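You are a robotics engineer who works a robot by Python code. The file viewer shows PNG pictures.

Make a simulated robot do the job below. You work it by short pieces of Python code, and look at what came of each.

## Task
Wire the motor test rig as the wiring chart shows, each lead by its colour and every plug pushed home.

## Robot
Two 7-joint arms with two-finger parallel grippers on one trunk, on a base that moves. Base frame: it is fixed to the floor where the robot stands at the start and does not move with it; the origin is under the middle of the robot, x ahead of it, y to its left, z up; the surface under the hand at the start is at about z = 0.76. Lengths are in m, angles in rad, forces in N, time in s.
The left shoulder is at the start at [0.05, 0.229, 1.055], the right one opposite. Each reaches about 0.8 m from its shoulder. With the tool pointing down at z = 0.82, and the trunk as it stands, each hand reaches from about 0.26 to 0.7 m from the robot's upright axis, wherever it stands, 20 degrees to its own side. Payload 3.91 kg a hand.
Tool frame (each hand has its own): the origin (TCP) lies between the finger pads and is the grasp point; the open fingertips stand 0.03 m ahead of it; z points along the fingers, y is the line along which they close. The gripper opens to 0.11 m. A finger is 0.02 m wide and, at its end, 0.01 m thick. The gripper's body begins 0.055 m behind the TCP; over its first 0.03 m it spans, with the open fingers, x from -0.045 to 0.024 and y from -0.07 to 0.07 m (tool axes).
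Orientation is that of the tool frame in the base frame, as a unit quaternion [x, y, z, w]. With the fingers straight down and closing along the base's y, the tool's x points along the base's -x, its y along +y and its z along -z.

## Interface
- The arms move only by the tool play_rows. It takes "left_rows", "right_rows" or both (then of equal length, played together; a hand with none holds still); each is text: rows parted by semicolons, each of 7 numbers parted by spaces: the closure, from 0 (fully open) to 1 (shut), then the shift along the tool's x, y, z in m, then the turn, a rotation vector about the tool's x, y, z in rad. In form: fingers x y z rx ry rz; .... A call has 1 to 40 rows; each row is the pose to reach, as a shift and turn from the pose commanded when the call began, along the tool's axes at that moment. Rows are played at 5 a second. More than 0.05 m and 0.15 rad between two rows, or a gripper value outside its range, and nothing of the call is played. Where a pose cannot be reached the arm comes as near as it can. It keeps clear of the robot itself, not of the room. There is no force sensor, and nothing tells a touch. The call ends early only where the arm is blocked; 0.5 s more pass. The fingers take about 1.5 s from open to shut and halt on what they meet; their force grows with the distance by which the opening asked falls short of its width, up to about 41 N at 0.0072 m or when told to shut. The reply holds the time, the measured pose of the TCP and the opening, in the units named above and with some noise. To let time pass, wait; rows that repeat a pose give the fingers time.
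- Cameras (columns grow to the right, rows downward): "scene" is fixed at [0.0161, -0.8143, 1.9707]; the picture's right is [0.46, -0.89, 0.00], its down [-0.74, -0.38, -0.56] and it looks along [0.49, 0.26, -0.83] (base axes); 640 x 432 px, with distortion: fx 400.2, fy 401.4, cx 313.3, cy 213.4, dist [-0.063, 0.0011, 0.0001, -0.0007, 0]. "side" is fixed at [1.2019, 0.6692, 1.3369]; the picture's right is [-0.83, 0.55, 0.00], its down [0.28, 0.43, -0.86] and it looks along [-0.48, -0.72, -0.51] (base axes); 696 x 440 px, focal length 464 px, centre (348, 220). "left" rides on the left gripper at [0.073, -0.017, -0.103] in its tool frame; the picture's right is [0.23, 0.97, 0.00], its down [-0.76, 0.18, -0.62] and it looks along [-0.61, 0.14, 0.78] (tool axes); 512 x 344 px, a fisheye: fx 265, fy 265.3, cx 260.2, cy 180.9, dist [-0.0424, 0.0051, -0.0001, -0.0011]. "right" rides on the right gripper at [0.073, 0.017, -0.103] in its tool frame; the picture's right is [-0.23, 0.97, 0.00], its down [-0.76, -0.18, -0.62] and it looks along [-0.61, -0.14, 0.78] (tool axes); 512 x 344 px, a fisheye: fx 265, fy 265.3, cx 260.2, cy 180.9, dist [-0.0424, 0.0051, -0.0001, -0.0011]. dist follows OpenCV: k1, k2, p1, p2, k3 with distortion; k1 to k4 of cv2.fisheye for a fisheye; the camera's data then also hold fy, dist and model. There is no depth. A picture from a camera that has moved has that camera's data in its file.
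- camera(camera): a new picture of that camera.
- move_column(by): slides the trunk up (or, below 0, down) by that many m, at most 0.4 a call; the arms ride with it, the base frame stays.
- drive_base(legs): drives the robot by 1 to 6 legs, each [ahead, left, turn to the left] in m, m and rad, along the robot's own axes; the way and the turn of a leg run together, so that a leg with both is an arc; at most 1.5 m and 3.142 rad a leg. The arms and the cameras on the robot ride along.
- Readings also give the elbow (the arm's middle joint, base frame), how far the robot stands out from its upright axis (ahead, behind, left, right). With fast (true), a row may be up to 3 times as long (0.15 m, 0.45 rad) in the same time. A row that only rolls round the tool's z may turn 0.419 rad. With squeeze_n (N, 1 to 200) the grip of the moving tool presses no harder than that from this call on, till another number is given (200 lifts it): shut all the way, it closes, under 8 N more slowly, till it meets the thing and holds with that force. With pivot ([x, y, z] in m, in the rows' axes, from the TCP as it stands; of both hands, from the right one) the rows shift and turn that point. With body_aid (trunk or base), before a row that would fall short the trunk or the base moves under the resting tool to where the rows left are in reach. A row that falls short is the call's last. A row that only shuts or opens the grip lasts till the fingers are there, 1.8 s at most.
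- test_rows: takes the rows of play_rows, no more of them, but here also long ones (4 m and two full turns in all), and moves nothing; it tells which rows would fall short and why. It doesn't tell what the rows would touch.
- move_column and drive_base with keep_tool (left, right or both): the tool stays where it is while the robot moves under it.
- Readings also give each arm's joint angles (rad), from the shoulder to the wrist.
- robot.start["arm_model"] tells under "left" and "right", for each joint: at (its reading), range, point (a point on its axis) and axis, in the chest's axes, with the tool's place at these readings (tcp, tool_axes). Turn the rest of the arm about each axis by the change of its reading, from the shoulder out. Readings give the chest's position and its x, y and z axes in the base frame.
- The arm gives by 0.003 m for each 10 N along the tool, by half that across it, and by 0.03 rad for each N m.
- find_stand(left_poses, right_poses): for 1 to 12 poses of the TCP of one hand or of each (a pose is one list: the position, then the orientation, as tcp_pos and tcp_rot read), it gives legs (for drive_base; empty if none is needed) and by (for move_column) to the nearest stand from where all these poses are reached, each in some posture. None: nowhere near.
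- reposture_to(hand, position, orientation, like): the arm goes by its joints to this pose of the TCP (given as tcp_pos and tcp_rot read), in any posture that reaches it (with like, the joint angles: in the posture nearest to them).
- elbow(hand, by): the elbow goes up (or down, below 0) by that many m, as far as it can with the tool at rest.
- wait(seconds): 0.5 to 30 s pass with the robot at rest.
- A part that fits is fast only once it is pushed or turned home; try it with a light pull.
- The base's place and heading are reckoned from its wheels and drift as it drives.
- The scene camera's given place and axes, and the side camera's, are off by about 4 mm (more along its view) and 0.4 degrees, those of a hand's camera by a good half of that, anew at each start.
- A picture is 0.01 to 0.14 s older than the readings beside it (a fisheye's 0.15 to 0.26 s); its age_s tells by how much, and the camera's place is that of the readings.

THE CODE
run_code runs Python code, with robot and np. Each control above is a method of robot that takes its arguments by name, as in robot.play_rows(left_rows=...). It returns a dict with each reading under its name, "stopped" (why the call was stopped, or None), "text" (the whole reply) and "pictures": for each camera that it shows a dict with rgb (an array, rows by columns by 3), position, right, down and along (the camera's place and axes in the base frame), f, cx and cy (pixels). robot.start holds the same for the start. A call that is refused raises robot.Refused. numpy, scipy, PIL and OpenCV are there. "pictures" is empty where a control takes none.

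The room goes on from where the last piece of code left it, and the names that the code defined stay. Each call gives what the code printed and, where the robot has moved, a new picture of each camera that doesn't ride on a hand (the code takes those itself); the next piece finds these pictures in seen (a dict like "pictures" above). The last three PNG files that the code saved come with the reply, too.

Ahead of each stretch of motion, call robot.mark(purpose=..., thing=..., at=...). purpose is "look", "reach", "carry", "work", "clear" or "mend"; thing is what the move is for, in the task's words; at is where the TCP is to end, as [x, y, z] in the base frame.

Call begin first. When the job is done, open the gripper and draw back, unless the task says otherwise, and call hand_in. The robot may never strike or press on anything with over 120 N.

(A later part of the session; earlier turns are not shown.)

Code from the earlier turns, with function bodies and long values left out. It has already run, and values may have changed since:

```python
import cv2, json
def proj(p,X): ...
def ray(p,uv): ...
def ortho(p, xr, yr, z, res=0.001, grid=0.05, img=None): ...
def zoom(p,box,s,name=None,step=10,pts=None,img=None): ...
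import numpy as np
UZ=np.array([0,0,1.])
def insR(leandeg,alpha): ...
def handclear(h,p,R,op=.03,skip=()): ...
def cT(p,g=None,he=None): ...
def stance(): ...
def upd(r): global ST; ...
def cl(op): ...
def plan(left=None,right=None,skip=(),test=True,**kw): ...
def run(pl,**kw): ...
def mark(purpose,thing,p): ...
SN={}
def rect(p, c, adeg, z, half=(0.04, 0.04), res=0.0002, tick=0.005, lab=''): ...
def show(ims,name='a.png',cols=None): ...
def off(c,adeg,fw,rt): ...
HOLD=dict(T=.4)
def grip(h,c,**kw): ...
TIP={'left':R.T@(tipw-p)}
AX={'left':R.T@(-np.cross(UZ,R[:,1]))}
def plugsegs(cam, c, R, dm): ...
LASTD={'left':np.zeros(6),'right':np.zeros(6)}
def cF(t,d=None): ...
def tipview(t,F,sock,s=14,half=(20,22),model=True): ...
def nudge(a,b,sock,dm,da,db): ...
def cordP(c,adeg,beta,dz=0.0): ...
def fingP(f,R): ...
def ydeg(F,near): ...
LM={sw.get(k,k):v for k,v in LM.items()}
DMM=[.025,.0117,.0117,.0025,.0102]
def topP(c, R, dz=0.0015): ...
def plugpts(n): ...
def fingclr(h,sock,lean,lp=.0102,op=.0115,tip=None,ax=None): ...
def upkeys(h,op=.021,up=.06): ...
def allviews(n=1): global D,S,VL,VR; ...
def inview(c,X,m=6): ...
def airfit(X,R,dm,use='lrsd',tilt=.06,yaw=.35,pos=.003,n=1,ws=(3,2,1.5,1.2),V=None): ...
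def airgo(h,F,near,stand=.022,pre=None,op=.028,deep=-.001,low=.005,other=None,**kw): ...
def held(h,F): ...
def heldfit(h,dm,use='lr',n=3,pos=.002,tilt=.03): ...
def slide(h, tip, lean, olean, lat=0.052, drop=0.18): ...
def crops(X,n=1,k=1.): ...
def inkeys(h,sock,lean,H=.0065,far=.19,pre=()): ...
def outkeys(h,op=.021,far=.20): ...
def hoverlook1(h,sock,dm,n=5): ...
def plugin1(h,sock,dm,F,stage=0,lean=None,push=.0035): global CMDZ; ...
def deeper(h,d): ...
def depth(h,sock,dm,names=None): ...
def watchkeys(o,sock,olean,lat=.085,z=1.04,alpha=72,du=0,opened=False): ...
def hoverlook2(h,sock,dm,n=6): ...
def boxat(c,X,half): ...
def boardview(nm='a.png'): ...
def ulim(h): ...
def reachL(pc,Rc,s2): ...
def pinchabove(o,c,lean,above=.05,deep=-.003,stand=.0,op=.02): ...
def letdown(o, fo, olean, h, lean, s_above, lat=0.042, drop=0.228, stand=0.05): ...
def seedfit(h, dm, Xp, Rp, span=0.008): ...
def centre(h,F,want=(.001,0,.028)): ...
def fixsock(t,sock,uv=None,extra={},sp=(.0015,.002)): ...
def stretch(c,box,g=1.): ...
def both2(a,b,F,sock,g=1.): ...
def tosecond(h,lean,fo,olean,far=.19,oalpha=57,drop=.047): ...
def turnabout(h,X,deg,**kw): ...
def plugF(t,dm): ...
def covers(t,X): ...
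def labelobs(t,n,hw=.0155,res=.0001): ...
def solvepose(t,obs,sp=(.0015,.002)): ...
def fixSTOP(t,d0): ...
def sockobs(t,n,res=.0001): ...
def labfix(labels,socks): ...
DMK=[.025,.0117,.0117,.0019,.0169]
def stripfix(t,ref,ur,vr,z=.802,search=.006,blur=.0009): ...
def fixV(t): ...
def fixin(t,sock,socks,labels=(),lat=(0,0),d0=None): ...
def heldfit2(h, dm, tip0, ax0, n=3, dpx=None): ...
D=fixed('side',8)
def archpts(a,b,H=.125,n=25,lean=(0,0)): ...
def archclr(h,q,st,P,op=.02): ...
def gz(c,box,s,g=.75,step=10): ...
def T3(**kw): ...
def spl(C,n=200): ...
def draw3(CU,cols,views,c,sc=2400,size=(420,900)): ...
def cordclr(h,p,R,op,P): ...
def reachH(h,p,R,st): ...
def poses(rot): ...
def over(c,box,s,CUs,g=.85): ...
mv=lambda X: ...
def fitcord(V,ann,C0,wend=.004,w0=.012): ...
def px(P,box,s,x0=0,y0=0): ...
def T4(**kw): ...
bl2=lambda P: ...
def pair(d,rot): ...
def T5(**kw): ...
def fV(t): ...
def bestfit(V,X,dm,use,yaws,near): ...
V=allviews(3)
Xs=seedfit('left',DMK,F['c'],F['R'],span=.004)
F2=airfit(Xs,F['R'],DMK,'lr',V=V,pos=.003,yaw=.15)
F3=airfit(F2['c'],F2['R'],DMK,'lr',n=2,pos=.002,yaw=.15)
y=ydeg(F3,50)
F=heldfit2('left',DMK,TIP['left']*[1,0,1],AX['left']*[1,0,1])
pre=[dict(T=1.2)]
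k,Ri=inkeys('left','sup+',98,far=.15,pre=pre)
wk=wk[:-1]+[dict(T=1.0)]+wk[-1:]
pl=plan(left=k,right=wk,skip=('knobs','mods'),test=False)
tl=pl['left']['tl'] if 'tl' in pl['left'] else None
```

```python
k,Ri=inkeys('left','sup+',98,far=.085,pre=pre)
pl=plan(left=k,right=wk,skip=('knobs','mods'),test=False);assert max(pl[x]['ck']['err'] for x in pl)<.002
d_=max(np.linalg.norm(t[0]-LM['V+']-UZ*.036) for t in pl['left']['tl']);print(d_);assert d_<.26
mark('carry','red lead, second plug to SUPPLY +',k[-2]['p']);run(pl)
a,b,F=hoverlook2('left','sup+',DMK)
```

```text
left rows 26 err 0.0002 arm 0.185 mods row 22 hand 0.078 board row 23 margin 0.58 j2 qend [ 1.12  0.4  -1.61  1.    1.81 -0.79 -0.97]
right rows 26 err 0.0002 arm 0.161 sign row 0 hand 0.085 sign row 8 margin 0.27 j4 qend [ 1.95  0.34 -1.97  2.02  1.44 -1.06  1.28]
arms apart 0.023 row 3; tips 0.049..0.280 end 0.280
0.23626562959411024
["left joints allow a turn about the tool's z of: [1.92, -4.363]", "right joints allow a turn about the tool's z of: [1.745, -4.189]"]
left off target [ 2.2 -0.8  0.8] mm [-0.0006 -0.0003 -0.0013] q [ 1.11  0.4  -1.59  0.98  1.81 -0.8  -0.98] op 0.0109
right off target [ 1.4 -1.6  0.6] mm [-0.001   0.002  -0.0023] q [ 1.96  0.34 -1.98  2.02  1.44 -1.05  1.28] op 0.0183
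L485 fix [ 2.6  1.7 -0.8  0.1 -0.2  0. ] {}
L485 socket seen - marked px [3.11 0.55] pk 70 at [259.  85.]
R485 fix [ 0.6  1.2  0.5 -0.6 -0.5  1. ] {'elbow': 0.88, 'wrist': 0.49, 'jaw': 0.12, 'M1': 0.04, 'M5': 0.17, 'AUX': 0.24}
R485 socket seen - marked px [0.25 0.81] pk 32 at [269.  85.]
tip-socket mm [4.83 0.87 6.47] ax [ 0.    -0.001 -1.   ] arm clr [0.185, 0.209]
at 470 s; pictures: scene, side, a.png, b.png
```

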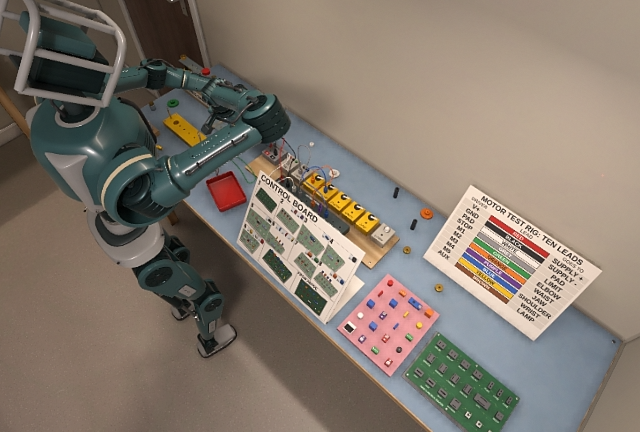

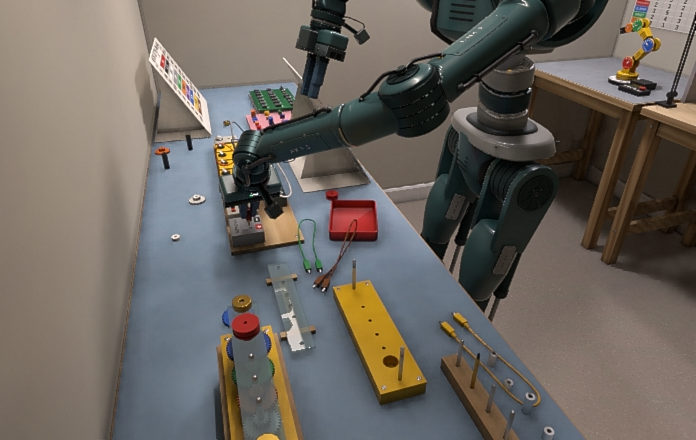

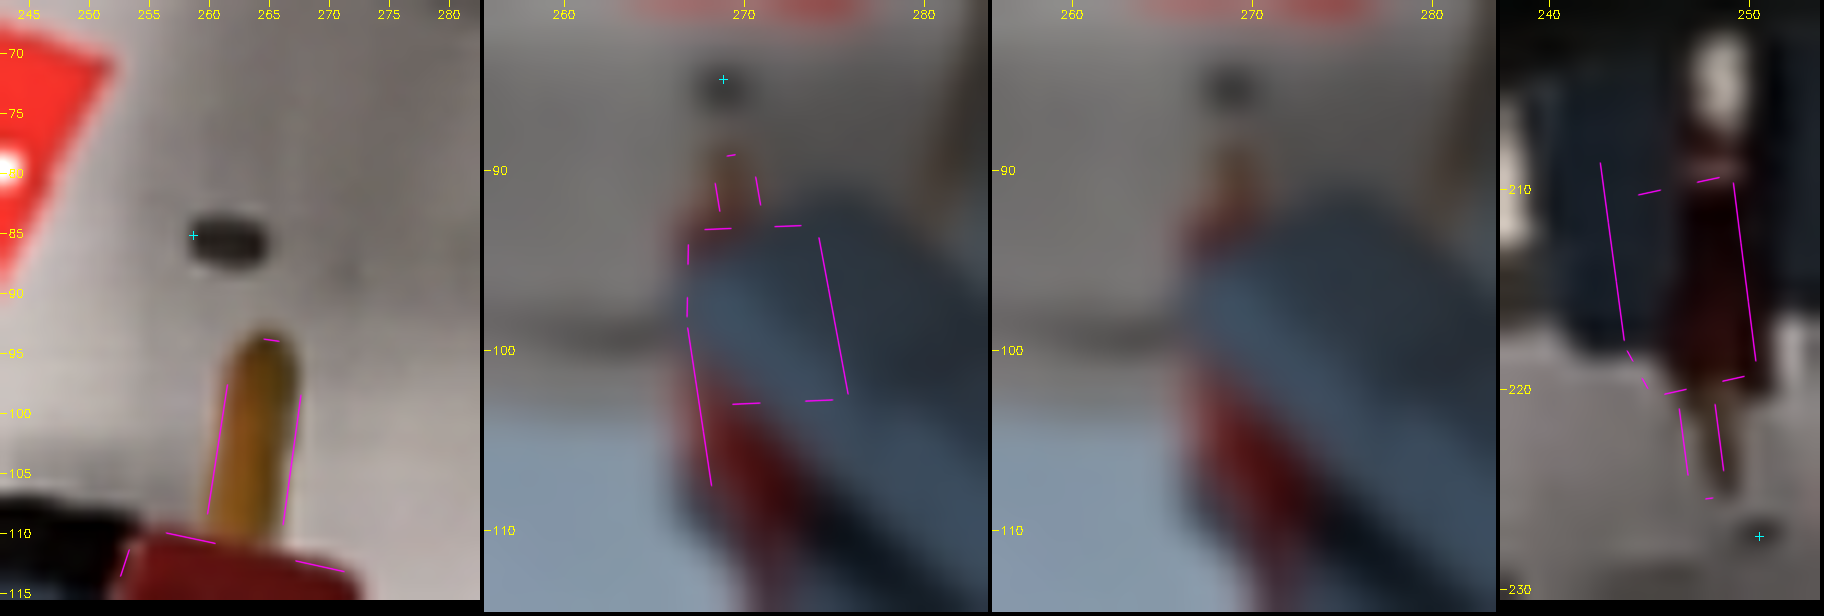

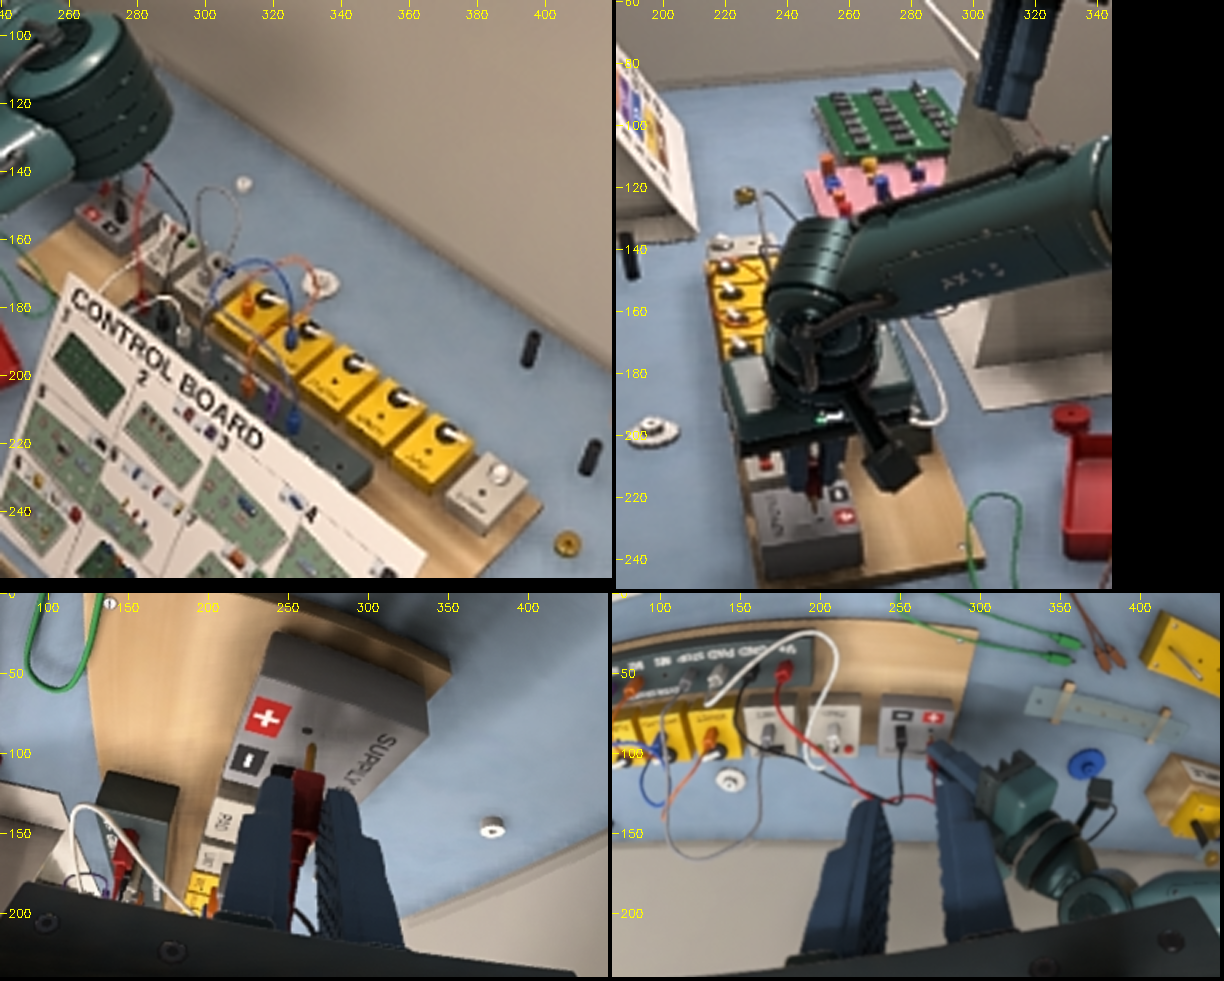

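```python
fixsock(a,'sup+',(261.6,85.7));SN[b]['ob']={};fixsock(b,'sup+',(268.7,85.4))
F=plugF(a,DMK)
def both3(a,b,F,sock,g=.8,hb=(11,13)):
    bx=boxat(cF(b),F['tip']-F['ax']*.005,hb);cb=stretch(cF(b),bx,g);s=int(560/(2*hb[1]));im=zoom(cb,bx,s,None,5)
    for A,B,kind in plugsegs(cb,F['c'],F['R'],F['dm']):
        U=((proj(cb,F['c']+np.array([A,B])@F['R'].T)-bx[:2]+.5)*s).astype(int);cv2.line(im,tuple(map(int,U[0])),tuple(map(int,U[1])),(255,0,255),1)
    u=((proj(cb,LM[sock])-bx[:2]+.5)*s).astype(int);cv2.drawMarker(im,tuple(map(int,u)),(0,255,255),cv2.MARKER_CROSS,9,1)
    show([tipview(a,F,sock,12,(20,25)),im,zoom(cb,bx,s,None,5)]);print('tip-socket',((F['tip']-LM[sock])*1e3).round(2))
both3(a,b,F,'sup+')
```

```text
L485 [ 0.7  1.1 -1.   0.1 -0.1  0. ] {'sup+': [0.0, -0.0]}
R485 [-0.3  0.6 -0.1  0.3  0.2  0.2] {'sup+': [0.0, -0.0]}
tip-socket [2.93 0.23 6.26]
at 470 s; pictures: a.png
```

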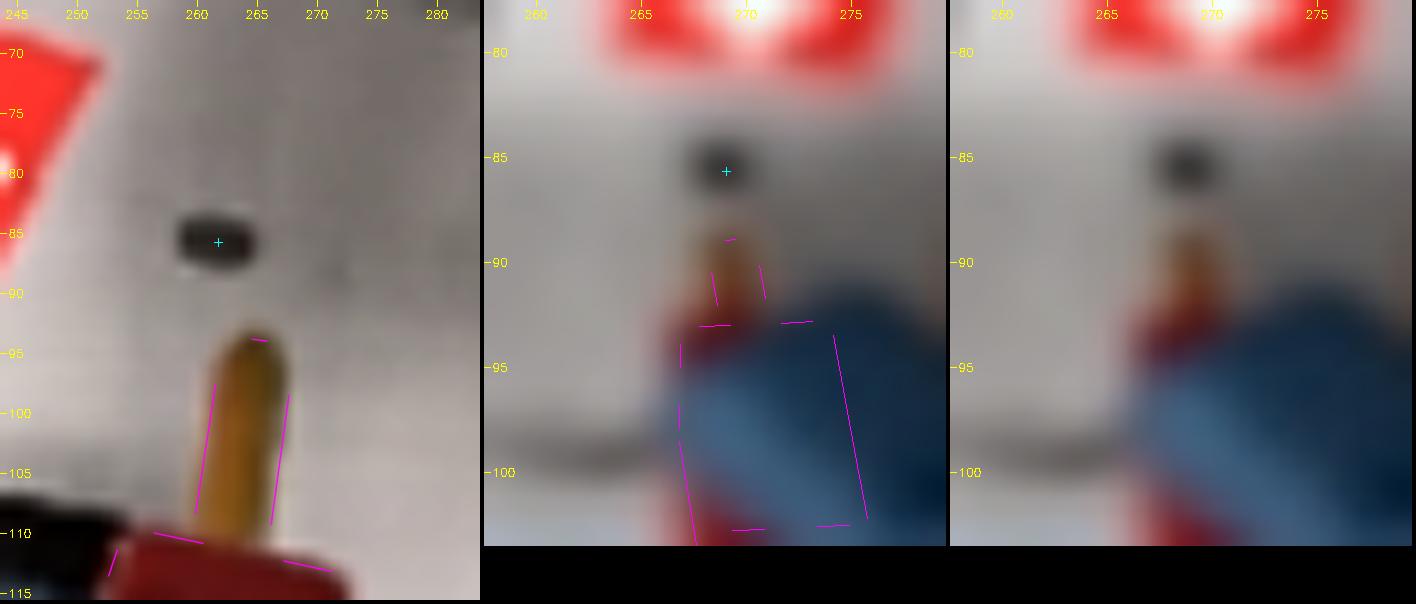

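```python
F=nudge(a,b,'sup+',DMK,np.array([-.4,-.5]),np.array([-.3,-.6]))
def redsq(t,X):
    c=cF(t);r=.016;res=.0002;im=ortho(c,(X[0]-r,X[0]+r),(X[1]-r,X[1]+r),X[2],res,0).astype(float)
    m=((im[...,0]-im[...,1])>45).astype(np.uint8);n,lab,st_,ce=cv2.connectedComponentsWithStats(m);i=1+st_[1:,4].argmax()
    hull=cv2.convexHull(cv2.findNonZero((lab==i).astype(np.uint8)));M=cv2.moments(hull)
    return np.array([X[0]+r-M['m01']/M['m00']*res,X[1]+r-M['m10']/M['m00']*res,X[2]]),M['m00']*res*res*1e6
PL,ar=redsq(a,np.array([.889,.0936,.8022]));print(PL,ar)
def fP_(t):
    SN[t]['dp']=LASTD['left'].copy()
    for it in range(2):
        Y,ar=redsq(t,PL);solvepose(t,[(PL,proj(cF(t),Y),.2)])
    print('area',ar)
a,F,ok=plugin1('left','sup+',DMK,F,fix=fP_)
```

```text
shift [-0.31 -0.53 -0.83] [array([-0.22, -0.29]), array([-0.04,  0.13])] tip-socket [ 2.61 -0.29  5.43]
[0.8928 0.0937 0.8022] 332.62
left moved [ -3.4   0.6 -10.1] asked [ -2.6   0.3 -10.9] op 0.0109 t 471.5
L486 [ 1.3  0.9 -0.9  0.1 -0.1  0. ] [[0.02, -0.01]]
L486 [ 1.3  0.8 -0.8  0.1 -0.1  0. ] [[0.02, -0.01]]
area 324.12
entered tip-socket mm [-0.19  0.03 -4.46] ax [ 0.    -0.001 -1.   ]
left moved [  0.3  -0.1 -12.9] asked [  0.1  -0.  -15.9] op 0.0108 t 472.8
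L487 [ 1.7  0.1  0.2 -0.  -0.1  0. ] [[0.02, 0.01]]
L487 [ 1.6  0.1  0.2 -0.  -0.1  0. ] [[0.02, 0.01]]
area 292.54
home tip-socket mm [  0.35  -1.01 -16.28] ax [-0.002 -0.004 -1.   ]
left moved [-0.4 -0.5  0.3] asked [0.  0.  6.9] op 0.0108 t 474.5
L488 [ 1.8  0.4 -0.2  0.  -0.1  0. ] [[0.02, 0.0]]
L488 [ 1.8  0.4 -0.2  0.  -0.1  0. ] [[0.02, 0.0]]
area 294.86
pulled tip-socket mm [  0.32  -0.71 -16.56] ax [-0.     0.005 -1.   ]
HOLDS
at 474 s; pictures: scene, side, a.png
```

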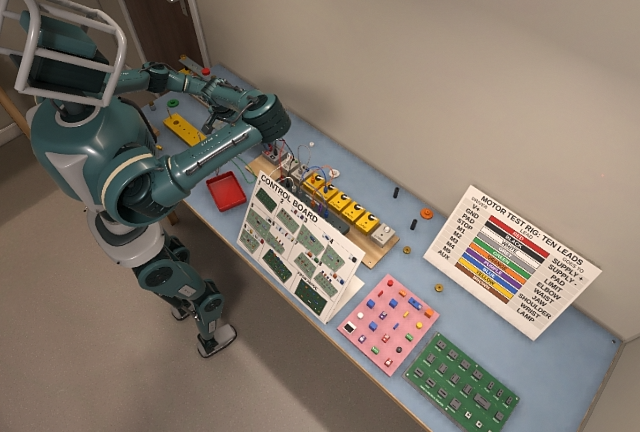

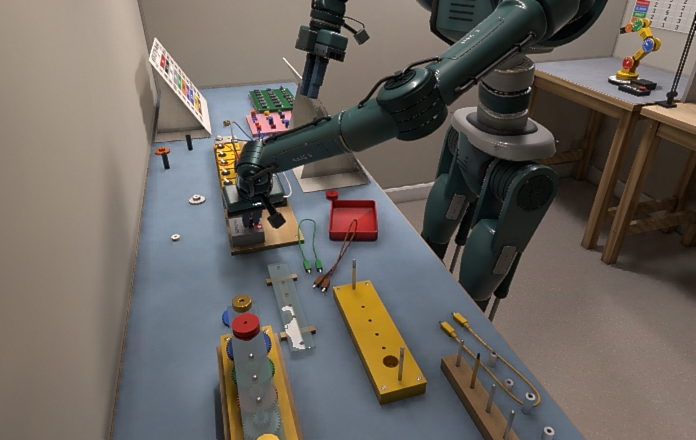

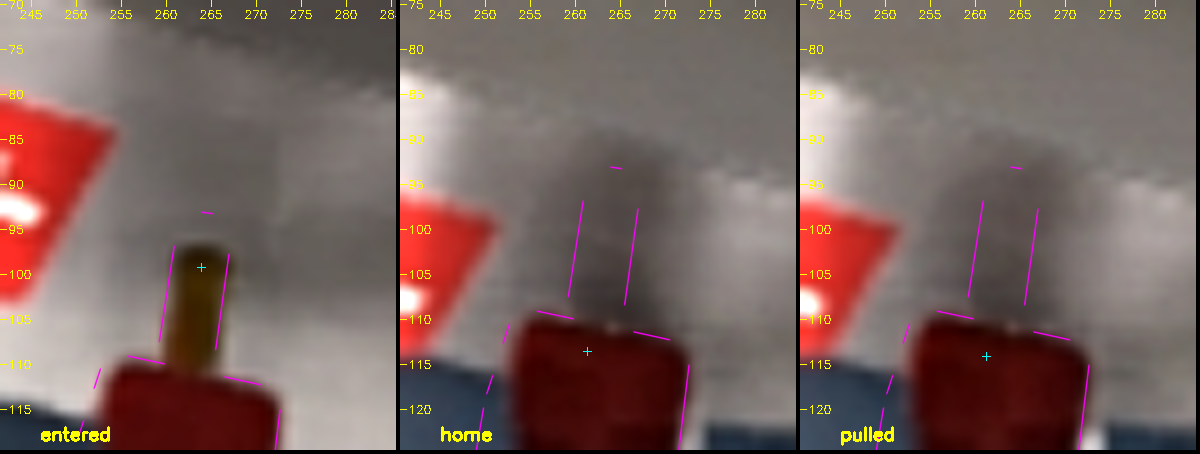

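```python
V=allviews(4);SN[VR]['dp']=LASTD['right'].copy()
show([ortho(cF(VR),(.62,.86),(.03,.33),.764,.0004,.02),ortho(D,(.62,.86),(.03,.33),.764,.0004,.02)],'a.png')
for ln in(-90,-100,-110,-120,-130):
    print(ln,[fingclr('right','M1',ln,tip=np.array([.0155*np.cos(np.radians(al))/np.cos(np.radians(57))-.003,0,.028+.0227*np.sin(np.radians(al))]),ax=np.array([np.cos(np.radians(al)),0,np.sin(np.radians(al))])) for al in(57,62)])
```

```text
-90 [(4.3, 'M2', 0.036), (6.2, 'M2', 0.036)]
-100 [(1.2, 'M2', 0.036), (3.8, 'M2', 0.036)]
-110 [(0.0, 'M2', 0.036), (2.5, 'M2', 0.036)]
-120 [(-1.9, 'M2', 0.036), (0.5, 'M2', 0.036)]
-130 [(-3.5, 'M2', 0.036), (-2.1, 'M2', 0.036)]
at 474 s; pictures: a.png
```

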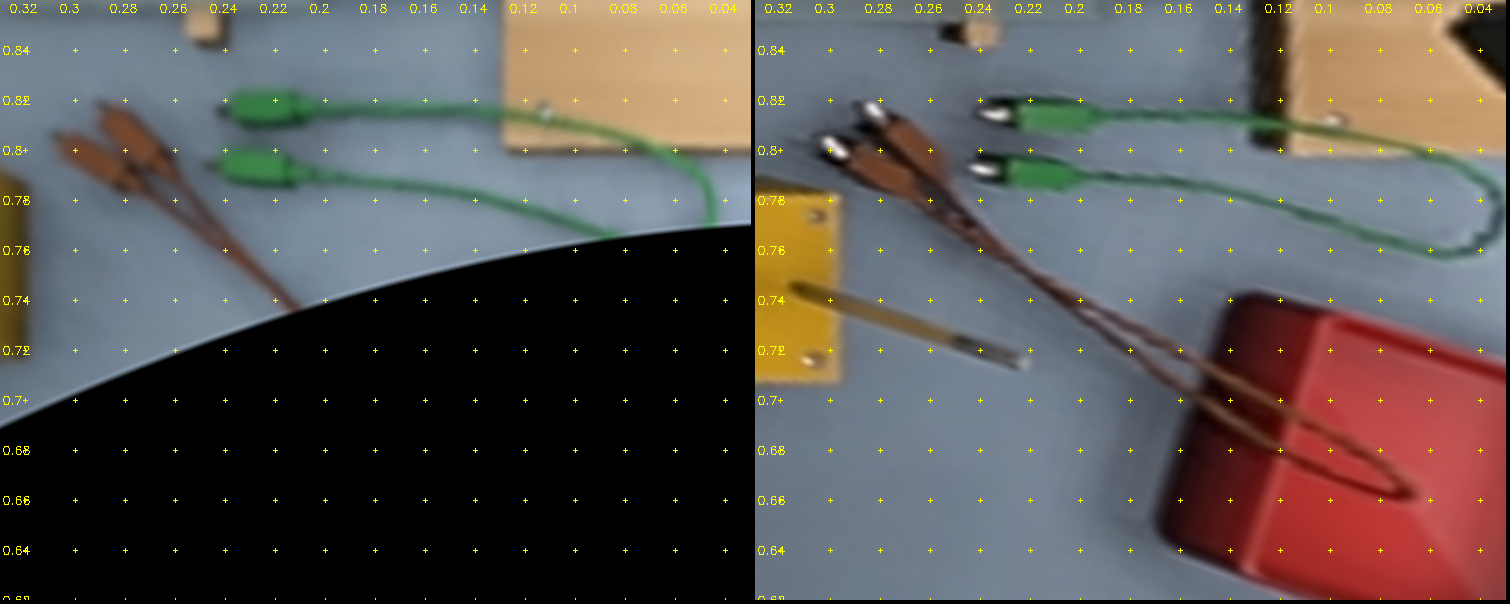

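```python
THING='green lead';cG=(.787,.178);ad,be=80,32
pc,Rc=cordP(cG,ad,be);print(handclear('left',pc,Rc,.016,skip=('table',)))
k=outkeys('left',far=.13)+[dict(p=pc+[.015,.0,.12],R=Rc,c=cl(.016),v=.13,w=.7),dict(p=pc+UZ*.03,v=.1),HOLD]
Rr=insR(-90,60)
kr=[dict(p=fingP((.78,-.05,1.12),Rr),R=Rr,c=cl(.032),v=.08)]
pl=plan(left=k,right=kr,skip=('knobs','mods'))
AR=archpts('V+','sup+',.11,lean=(.03,0))
print([archclr('left',q,stance(),AR) for q in pl['left']['ck']['Q'][8::3]])
```

```text
(np.float64(0.013955110580178686), 'tray', array([ 0.   , -0.016,  0.   ,  0.011]))
left rows 29 err 0.0002 arm 0.133 sign row 25 hand 0.023 tray row 26 margin 0.39 j3 qend [ 1.28  0.11 -2.18  1.25  1.25 -1.41 -0.29]
right rows 29 err 0.0001 arm 0.201 sign row 4 hand 0.116 sign row 10 margin 0.47 j4 qend [ 1.79  0.78 -1.74  1.78  2.08 -1.13 -0.78]
arms apart 0.097 row 19; tips 0.297..0.402 end 0.402
test: every row is in reach
[(0.163, 0.041), (0.229, 0.097), (0.197, 0.098), (0.152, 0.086), (0.116, 0.075), (0.095, 0.071), (0.093, 0.071)]
at 474 s; pictures: scene, side
```

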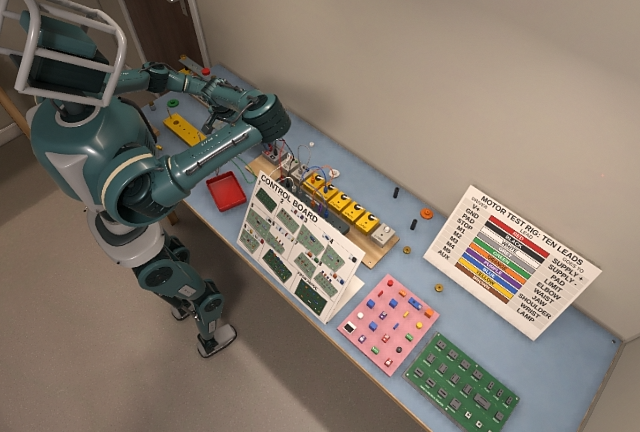

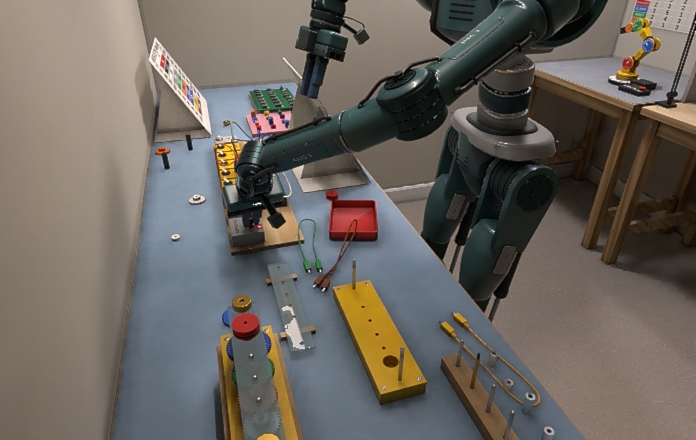

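```python
mark('reach','green lead, cord behind a plug',pc);run(pl)
V=allviews(2);boardview('b.png')
show([rect(cT(VL),cG,ad,.763,half=(.06,.04),res=.0002),rect(D,cG,ad,.763,half=(.06,.04),res=.0002),zoom(SN[VR],(100,0,420,230),2.6,None,50)],'a.png')
```

```text
["left joints allow a turn about the tool's z of: [2.618, -4.189]", "right joints allow a turn about the tool's z of: [4.189, -2.269]"]
left off target [-1.4 -0.1  3.9] mm [-0.0064 -0.0034  0.0044] q [ 1.27  0.12 -2.15  1.26  1.23 -1.43 -0.29] op 0.0168
right off target [-2.8  0.6 -0.7] mm [-0.0015 -0.0028 -0.0045] q [ 1.8   0.79 -1.76  1.79  2.08 -1.12 -0.77] op 0.032
at 481 s; pictures: scene, side, b.png, a.png
```

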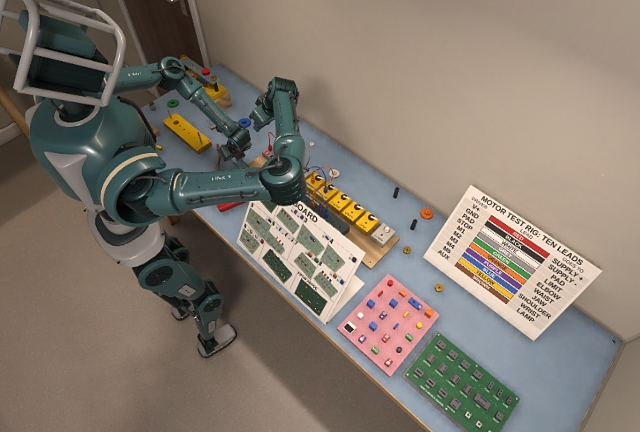

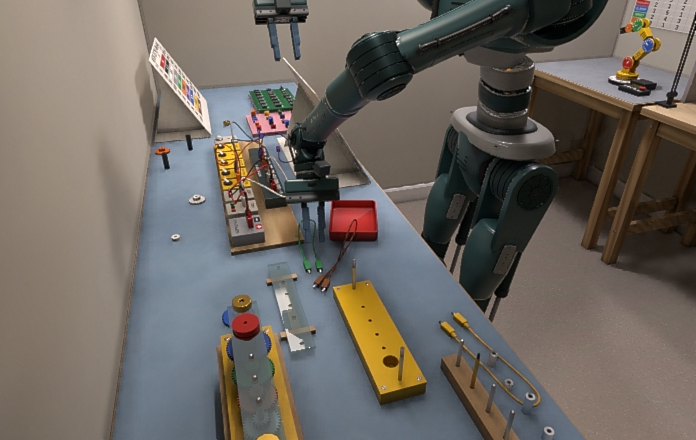

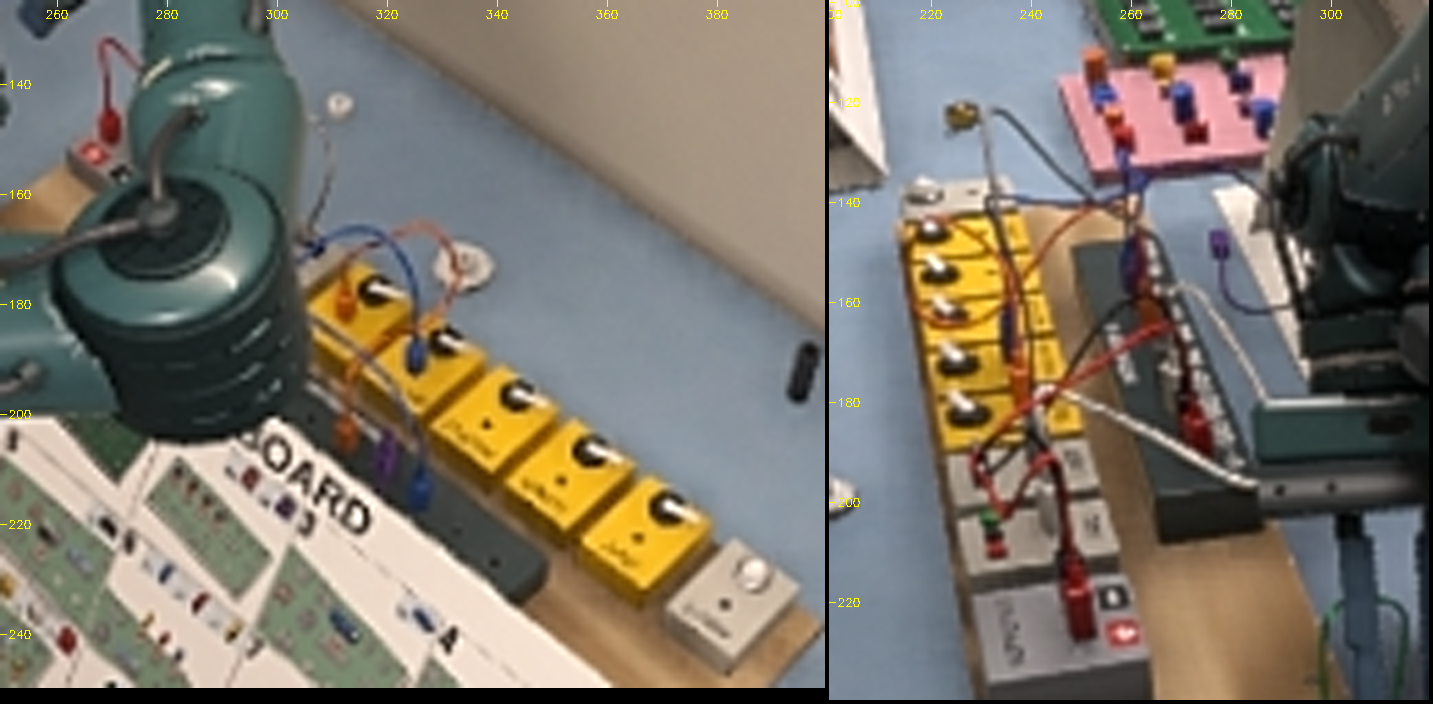

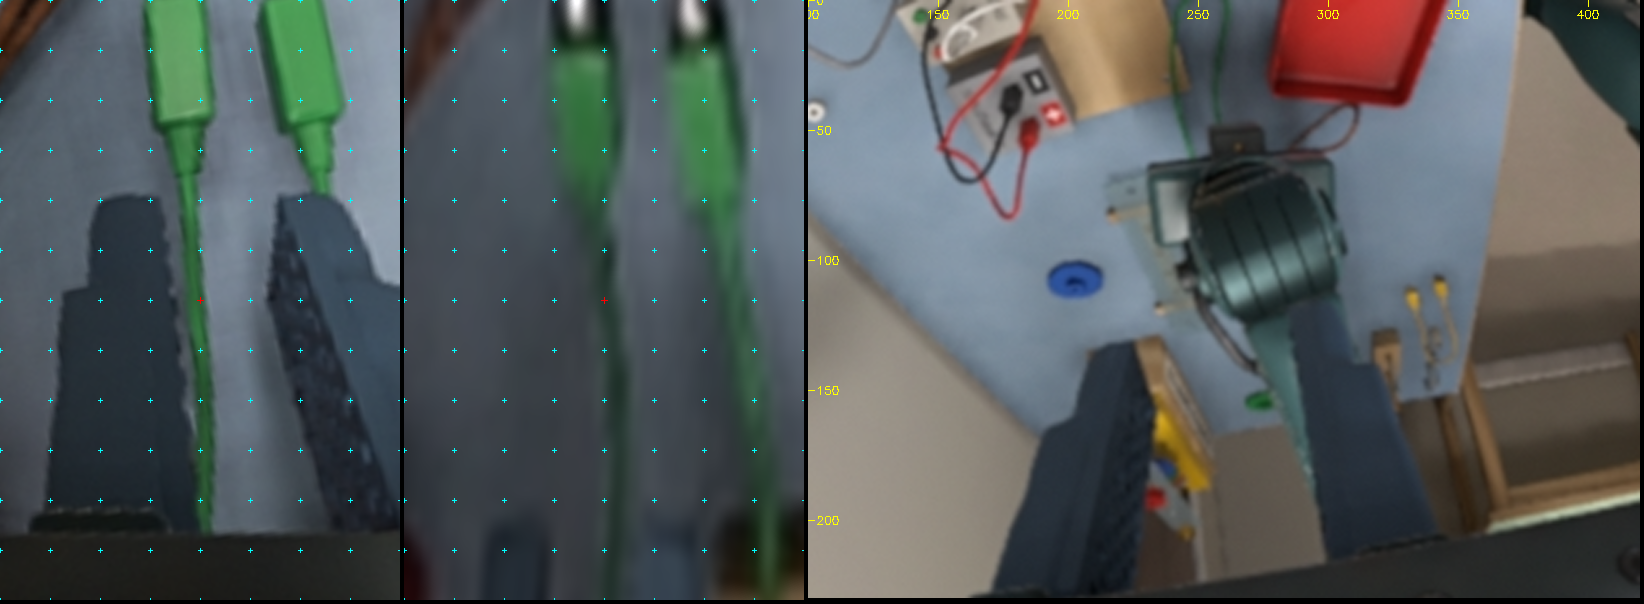

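```python
pc,Rc=cordP(off(cG,ad,2,-.5),ad,be,dz=-.0005)
pl=plan(left=[dict(p=pc,R=Rc,v=.05,c=cl(.014)),HOLD],skip=('table',),test=False);run(pl)
r=grip('left',1.0)
assert r['left_opening']>.0005
Rp=insR(90,60);fP=np.array([.78,.15,1.34])
k=[dict(p=pc+[0,0,.05],v=.07),dict(p=pc+[.005,-.01,.20],v=.15),dict(p=fingP(fP-UZ*.15,Rp),R=Rp,v=.15),dict(p=fingP(fP,Rp),v=.13),HOLD]
kr=[dict(T=2.),dict(p=fingP((.78,.015,1.10),Rr),v=.06)]
pl=plan(left=k,right=kr,skip=('table',),test=False);assert max(pl[x]['ck']['err'] for x in pl)<.002
mark('carry','green lead, up between the hands',fingP(fP,Rp));run(pl)
r=upd(robot.wait(seconds=1.))
V=crops(fP+[0,-.04,-.24],k=1.6)
```

```text
left rows 9 err 0.0002 arm 0.103 tray row 5 hand 0.014 tray row 3 margin 0.39 j3 qend [ 1.2   0.08 -2.18  1.14  1.21 -1.38 -0.33]
arms apart 0.147 row 0; tips 0.398..0.427 end 0.427
["left joints allow a turn about the tool's z of: [2.618, -3.491]"]
left off target [0.7 0.6 1.3] mm [ 0.0005  0.0002 -0.0004] q [ 1.21  0.08 -2.19  1.14  1.23 -1.36 -0.33] op 0.0144
left opening 0.0017 t 483.5
left rows 29 err 0.0001 arm 0.105 tray row 0 hand 0.022 tray row 0 margin 0.36 j6 qend [ 2.01  0.75 -1.35  1.6   2.19 -1.6  -0.44]
right rows 29 err 0.0002 arm 0.213 sign row 17 hand 0.115 sign row 0 margin 0.73 j4 qend [ 1.77  0.62 -1.78  1.76  2.02 -1.01 -0.64]
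arms apart 0.070 row 8; tips 0.153..0.426 end 0.278
["left joints allow a turn about the tool's z of: [2.618, -3.84]", "right joints allow a turn about the tool's z of: [4.189, -2.443]"]
left off target [ 2.4 -2.7 -4. ] mm [ 0.0027  0.0022 -0.0039] q [ 2.01  0.74 -1.35  1.59  2.19 -1.6  -0.44] op 0.0017
right off target [ 1.1 -0.2  0.2] mm [ 0.0003 -0.001   0.0006] q [ 1.76  0.62 -1.75  1.76  2.01 -1.03 -0.64] op 0.032
at 491 s; pictures: scene, side, a.png
```

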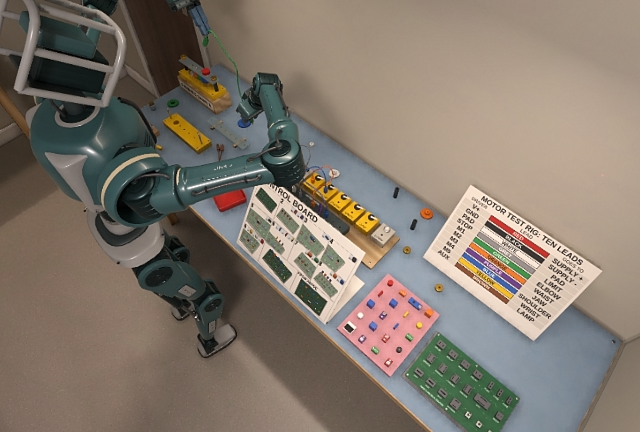

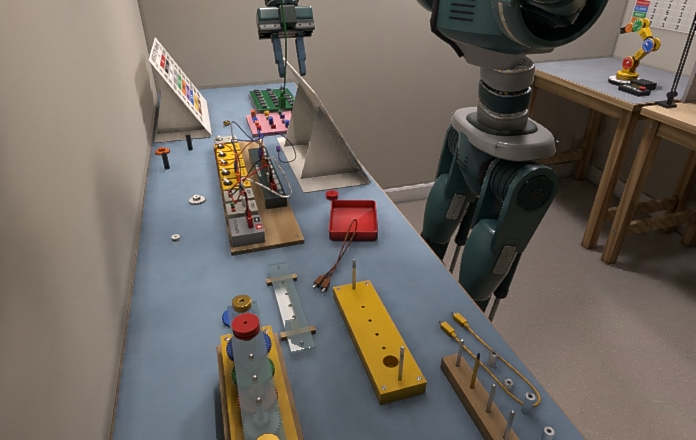

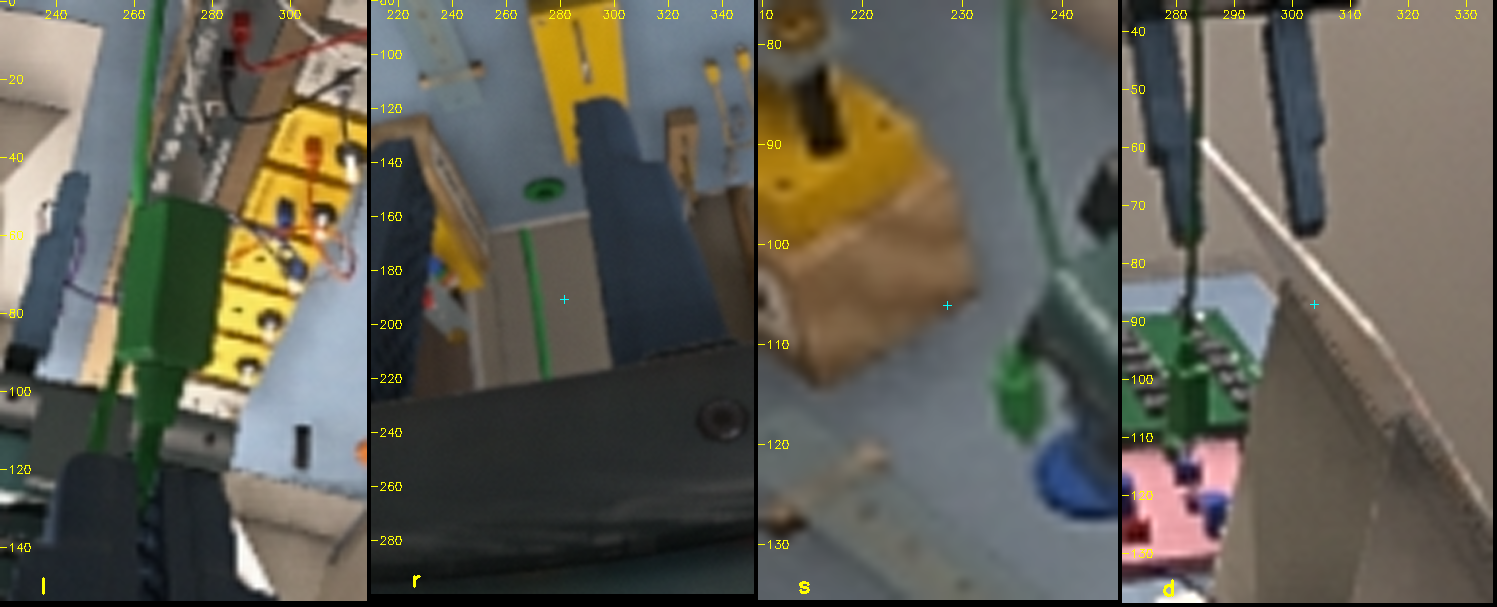

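```python
X=T5(s=(235.6,114.8),d=(282,103.3));print(proj(V['r'],X))
show([zoom(SN[VR],(130,40,330,230),4,None,20,proj(V['r'],X)),over(V['s'],(195,20,255,130),7,{})])
```

```text
[0.8075 0.0975 1.0634] [[3.6, -2.6], [7.3, 2.2]]
[244.4011 153.8805]
at 491 s; pictures: a.png
```

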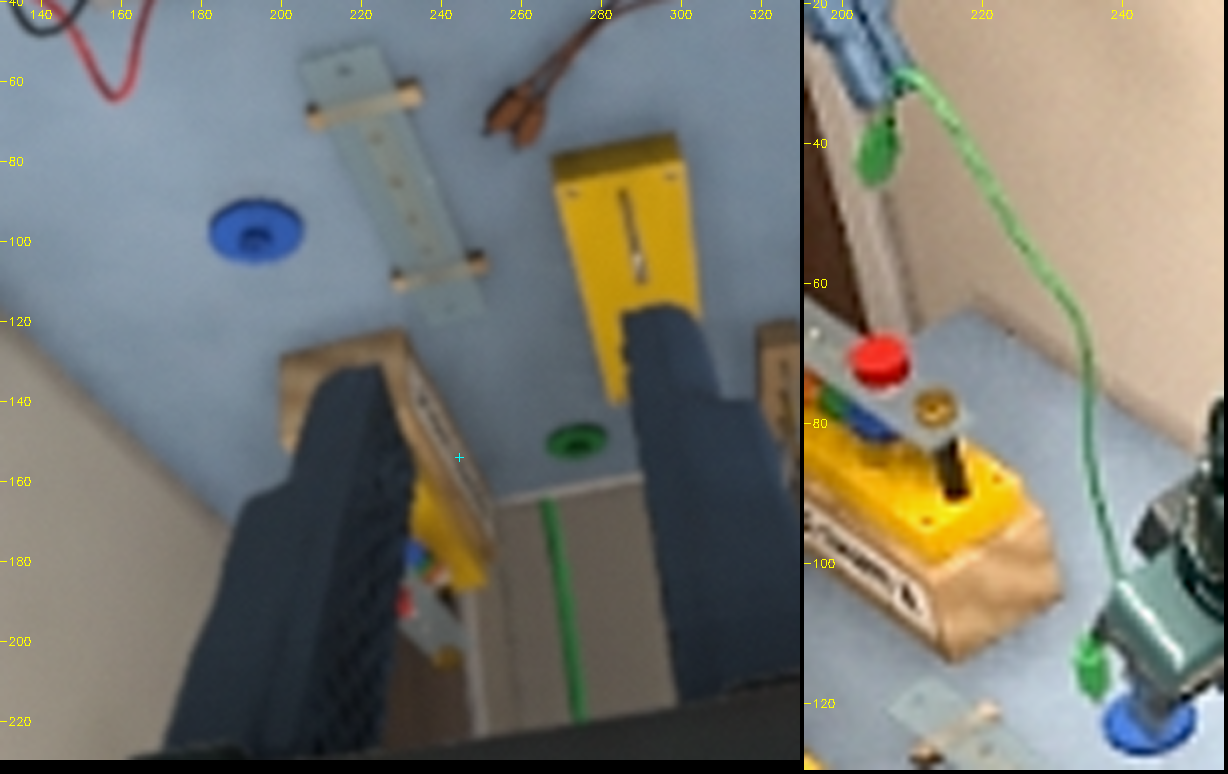

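```python
V=allviews(3);rr=ray(V['d'],np.array([282,103.3]));print(type(rr),rr)
o_=V['d']['position'];dd=rr if not isinstance(rr,tuple) else rr[1];Ps=np.array([o_+dd*(v-o_[1])/dd[1] for v in np.arange(.02,.161,.02)]);print(Ps.round(3))
show([zoom(V['r'],(130,40,330,230),3.4,None,20,proj(V['r'],Ps)),zoom(V['s'],(205,20,265,135),6,None,10,proj(V['s'],Ps)),zoom(V['d'],(260,0,320,130),5.4,None,10),zoom(V['l'],(220,0,300,130),5.4,None,10,proj(V['l'],Ps))])
```

```text
<class 'numpy.ndarray'> [-0.1521 -0.9456 -0.2877]
[[0.809 0.02  1.045]
 [0.812 0.04  1.052]
 [0.815 0.06  1.058]
 [0.819 0.08  1.064]
 [0.822 0.1   1.07 ]
 [0.825 0.12  1.076]
 [0.828 0.14  1.082]
 [0.831 0.16  1.088]]
at 494 s; pictures: a.png
```

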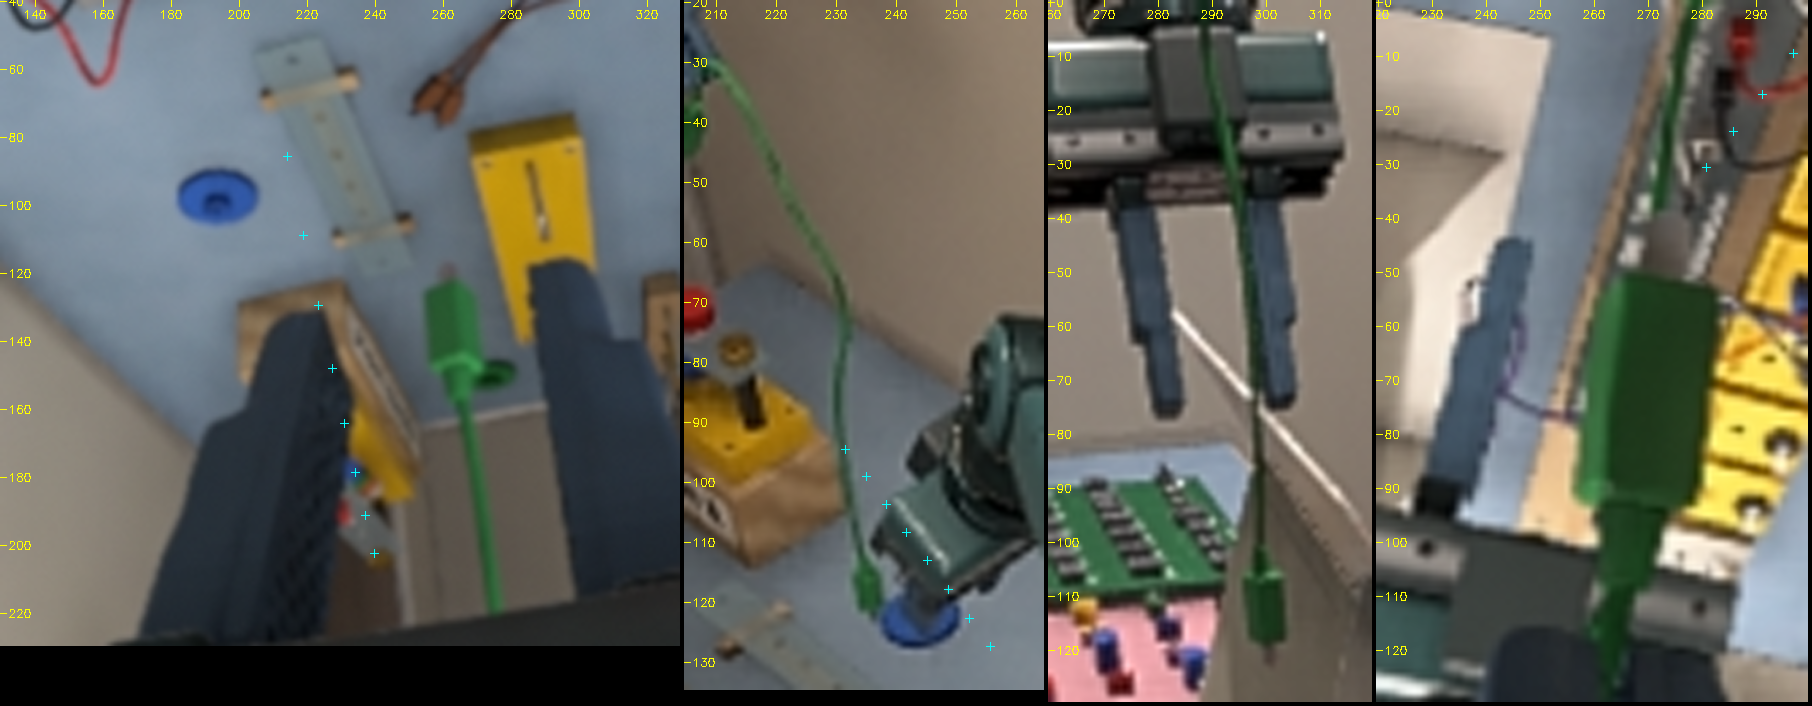

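```python
def gcen(c,box,ch=1):
    a=c['rgb'][box[1]:box[3],box[0]:box[2]].astype(float);m=(a[...,1]-np.maximum(a[...,0],a[...,2])>18).astype(np.uint8);m=cv2.morphologyEx(m,cv2.MORPH_OPEN,np.ones((7,7),np.uint8));i,j=np.nonzero(m);return np.array([j.mean()+box[0],i.mean()+box[1]]).round(1)
for i in range(3):
    V=allviews(1);print(gcen(V['r'],(225,100,300,146)))
V=crops(np.array([.786,.095,1.05]),n=2)
```

```text
[263.6 134.9]
[263.7 135. ]
[263.5 134.9]
at 494 s; pictures: a.png
```

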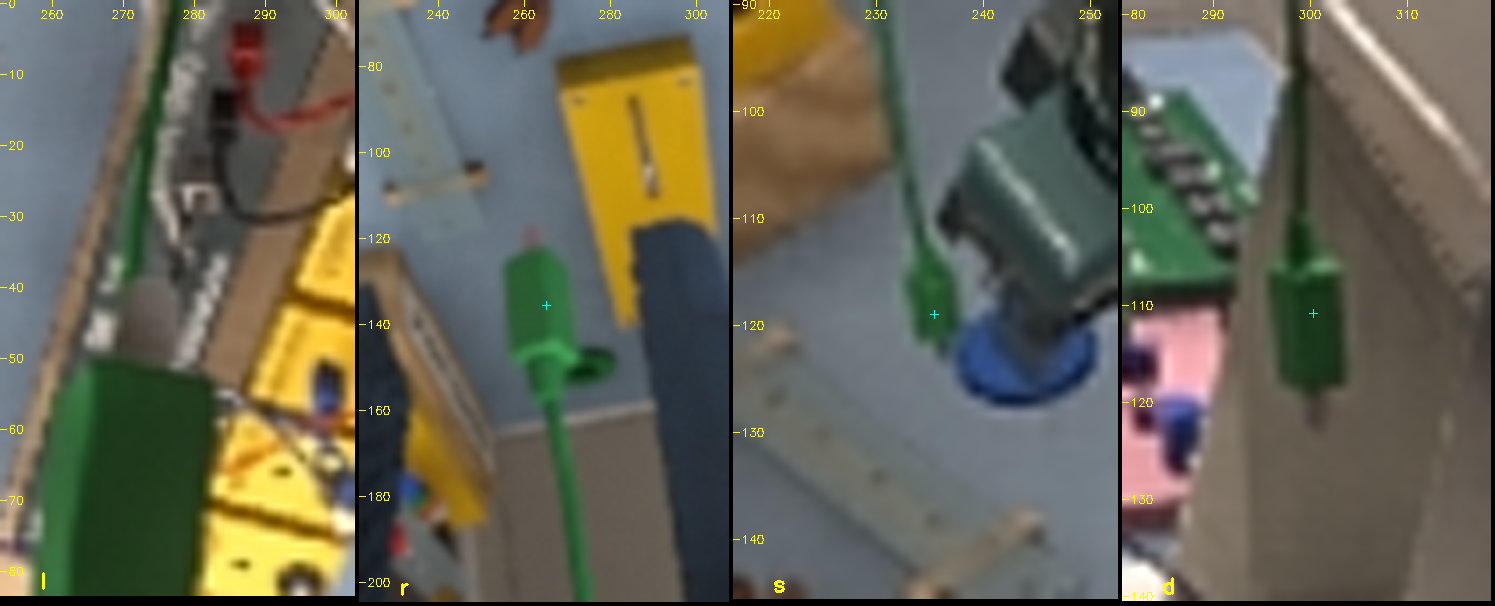

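```python
X=T5(r=(263.5,135),s=(235.2,118.3),d=(299.9,112));F=bestfit(V,X,DMM,'rd',(-120,-105,-90,-75,-60),-90)
```

```text
[0.7877 0.0977 1.0485] [[0.1, 1.1], [0.0, 0.3], [-0.1, 0.1]]
-115.7 0.19 26 | -114.6 0.2 26 | -79.5 0.17 26 | -78.4 0.18 27 | -77.5 0.18 27 | 
c [0.7878 0.0977 1.0492] tip [0.7873 0.0991 1.0265] ax [-0.02   0.06  -0.998] y [ 0.202 -0.977 -0.063] sd [0.1  0.35 0.2 ] [0.018 0.014 0.028] dm [25.  11.7 11.7  2.5 10.2] rms 0.18 n 26
{'r': 13, 'd': 13}
at 494 s; pictures: a.png
```

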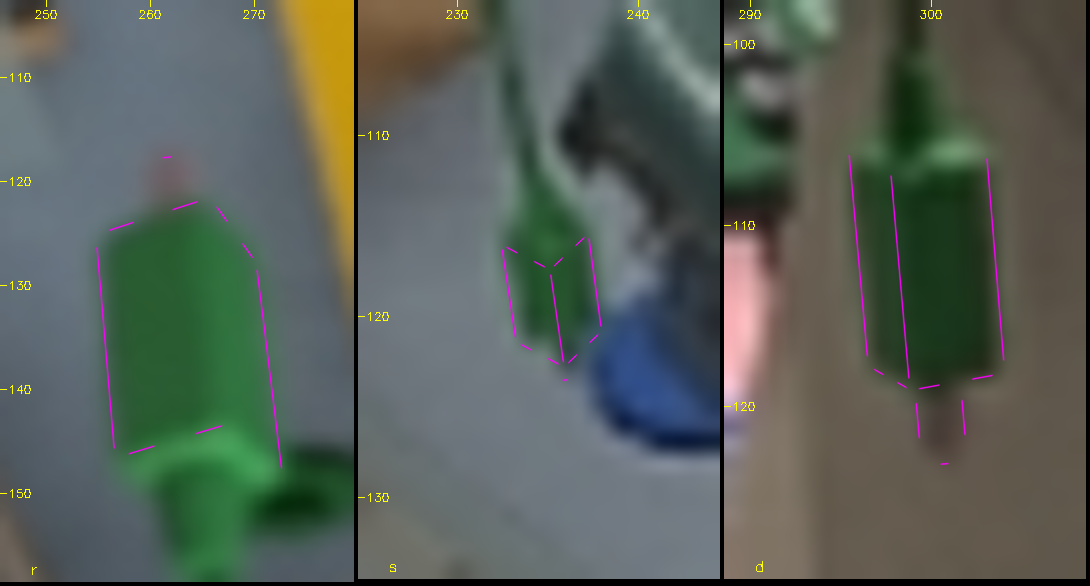

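```python
airgo('right',F,-85,stand=.025,deep=.001,low=.0075)
V=allviews(3);Xs=seedfit('right',DMM,F['c'],F['R'])
F2=airfit(Xs,F['R'],DMM,'r',V=V,pos=.004,yaw=.15);held('right',F2);print(ydeg(F2,-80))
```

```text
lean -78.3
right rows 12 err 0.0002 arm 0.165 sign row 8 hand 0.100 sign row 4 margin 0.75 j4 qend [ 1.57  0.39 -1.71  1.54  2.06 -0.98 -0.91]
arms apart 0.174 row 8; tips 0.273..0.295 end 0.292
["right joints allow a turn about the tool's z of: [4.363, -2.094]"]
right off target [-0.7 -1.1  1.3] mm [-0.0033  0.0004 -0.0022] q [ 1.58  0.39 -1.72  1.53  2.08 -0.98 -0.91] op 0.0286
want centre [-0.0006 -0.      0.0309]
c [0.7839 0.1028 1.0485] tip [0.7829 0.103  1.0258] ax [-0.043  0.012 -0.999] y [ 0.29  -0.957 -0.024] sd [0.18 1.85 0.98] [0.022 0.009 0.025] dm [25.  11.7 11.7  2.5 10.2] rms 0.20 n 15
{'r': 15}
right TIP [0.0083 0.0028 0.055 ] AX [0.577 0.038 0.816] centre [-0.0048  0.0019  0.0365]
-73.122837579668
at 497 s; pictures: scene, side, a.png
```

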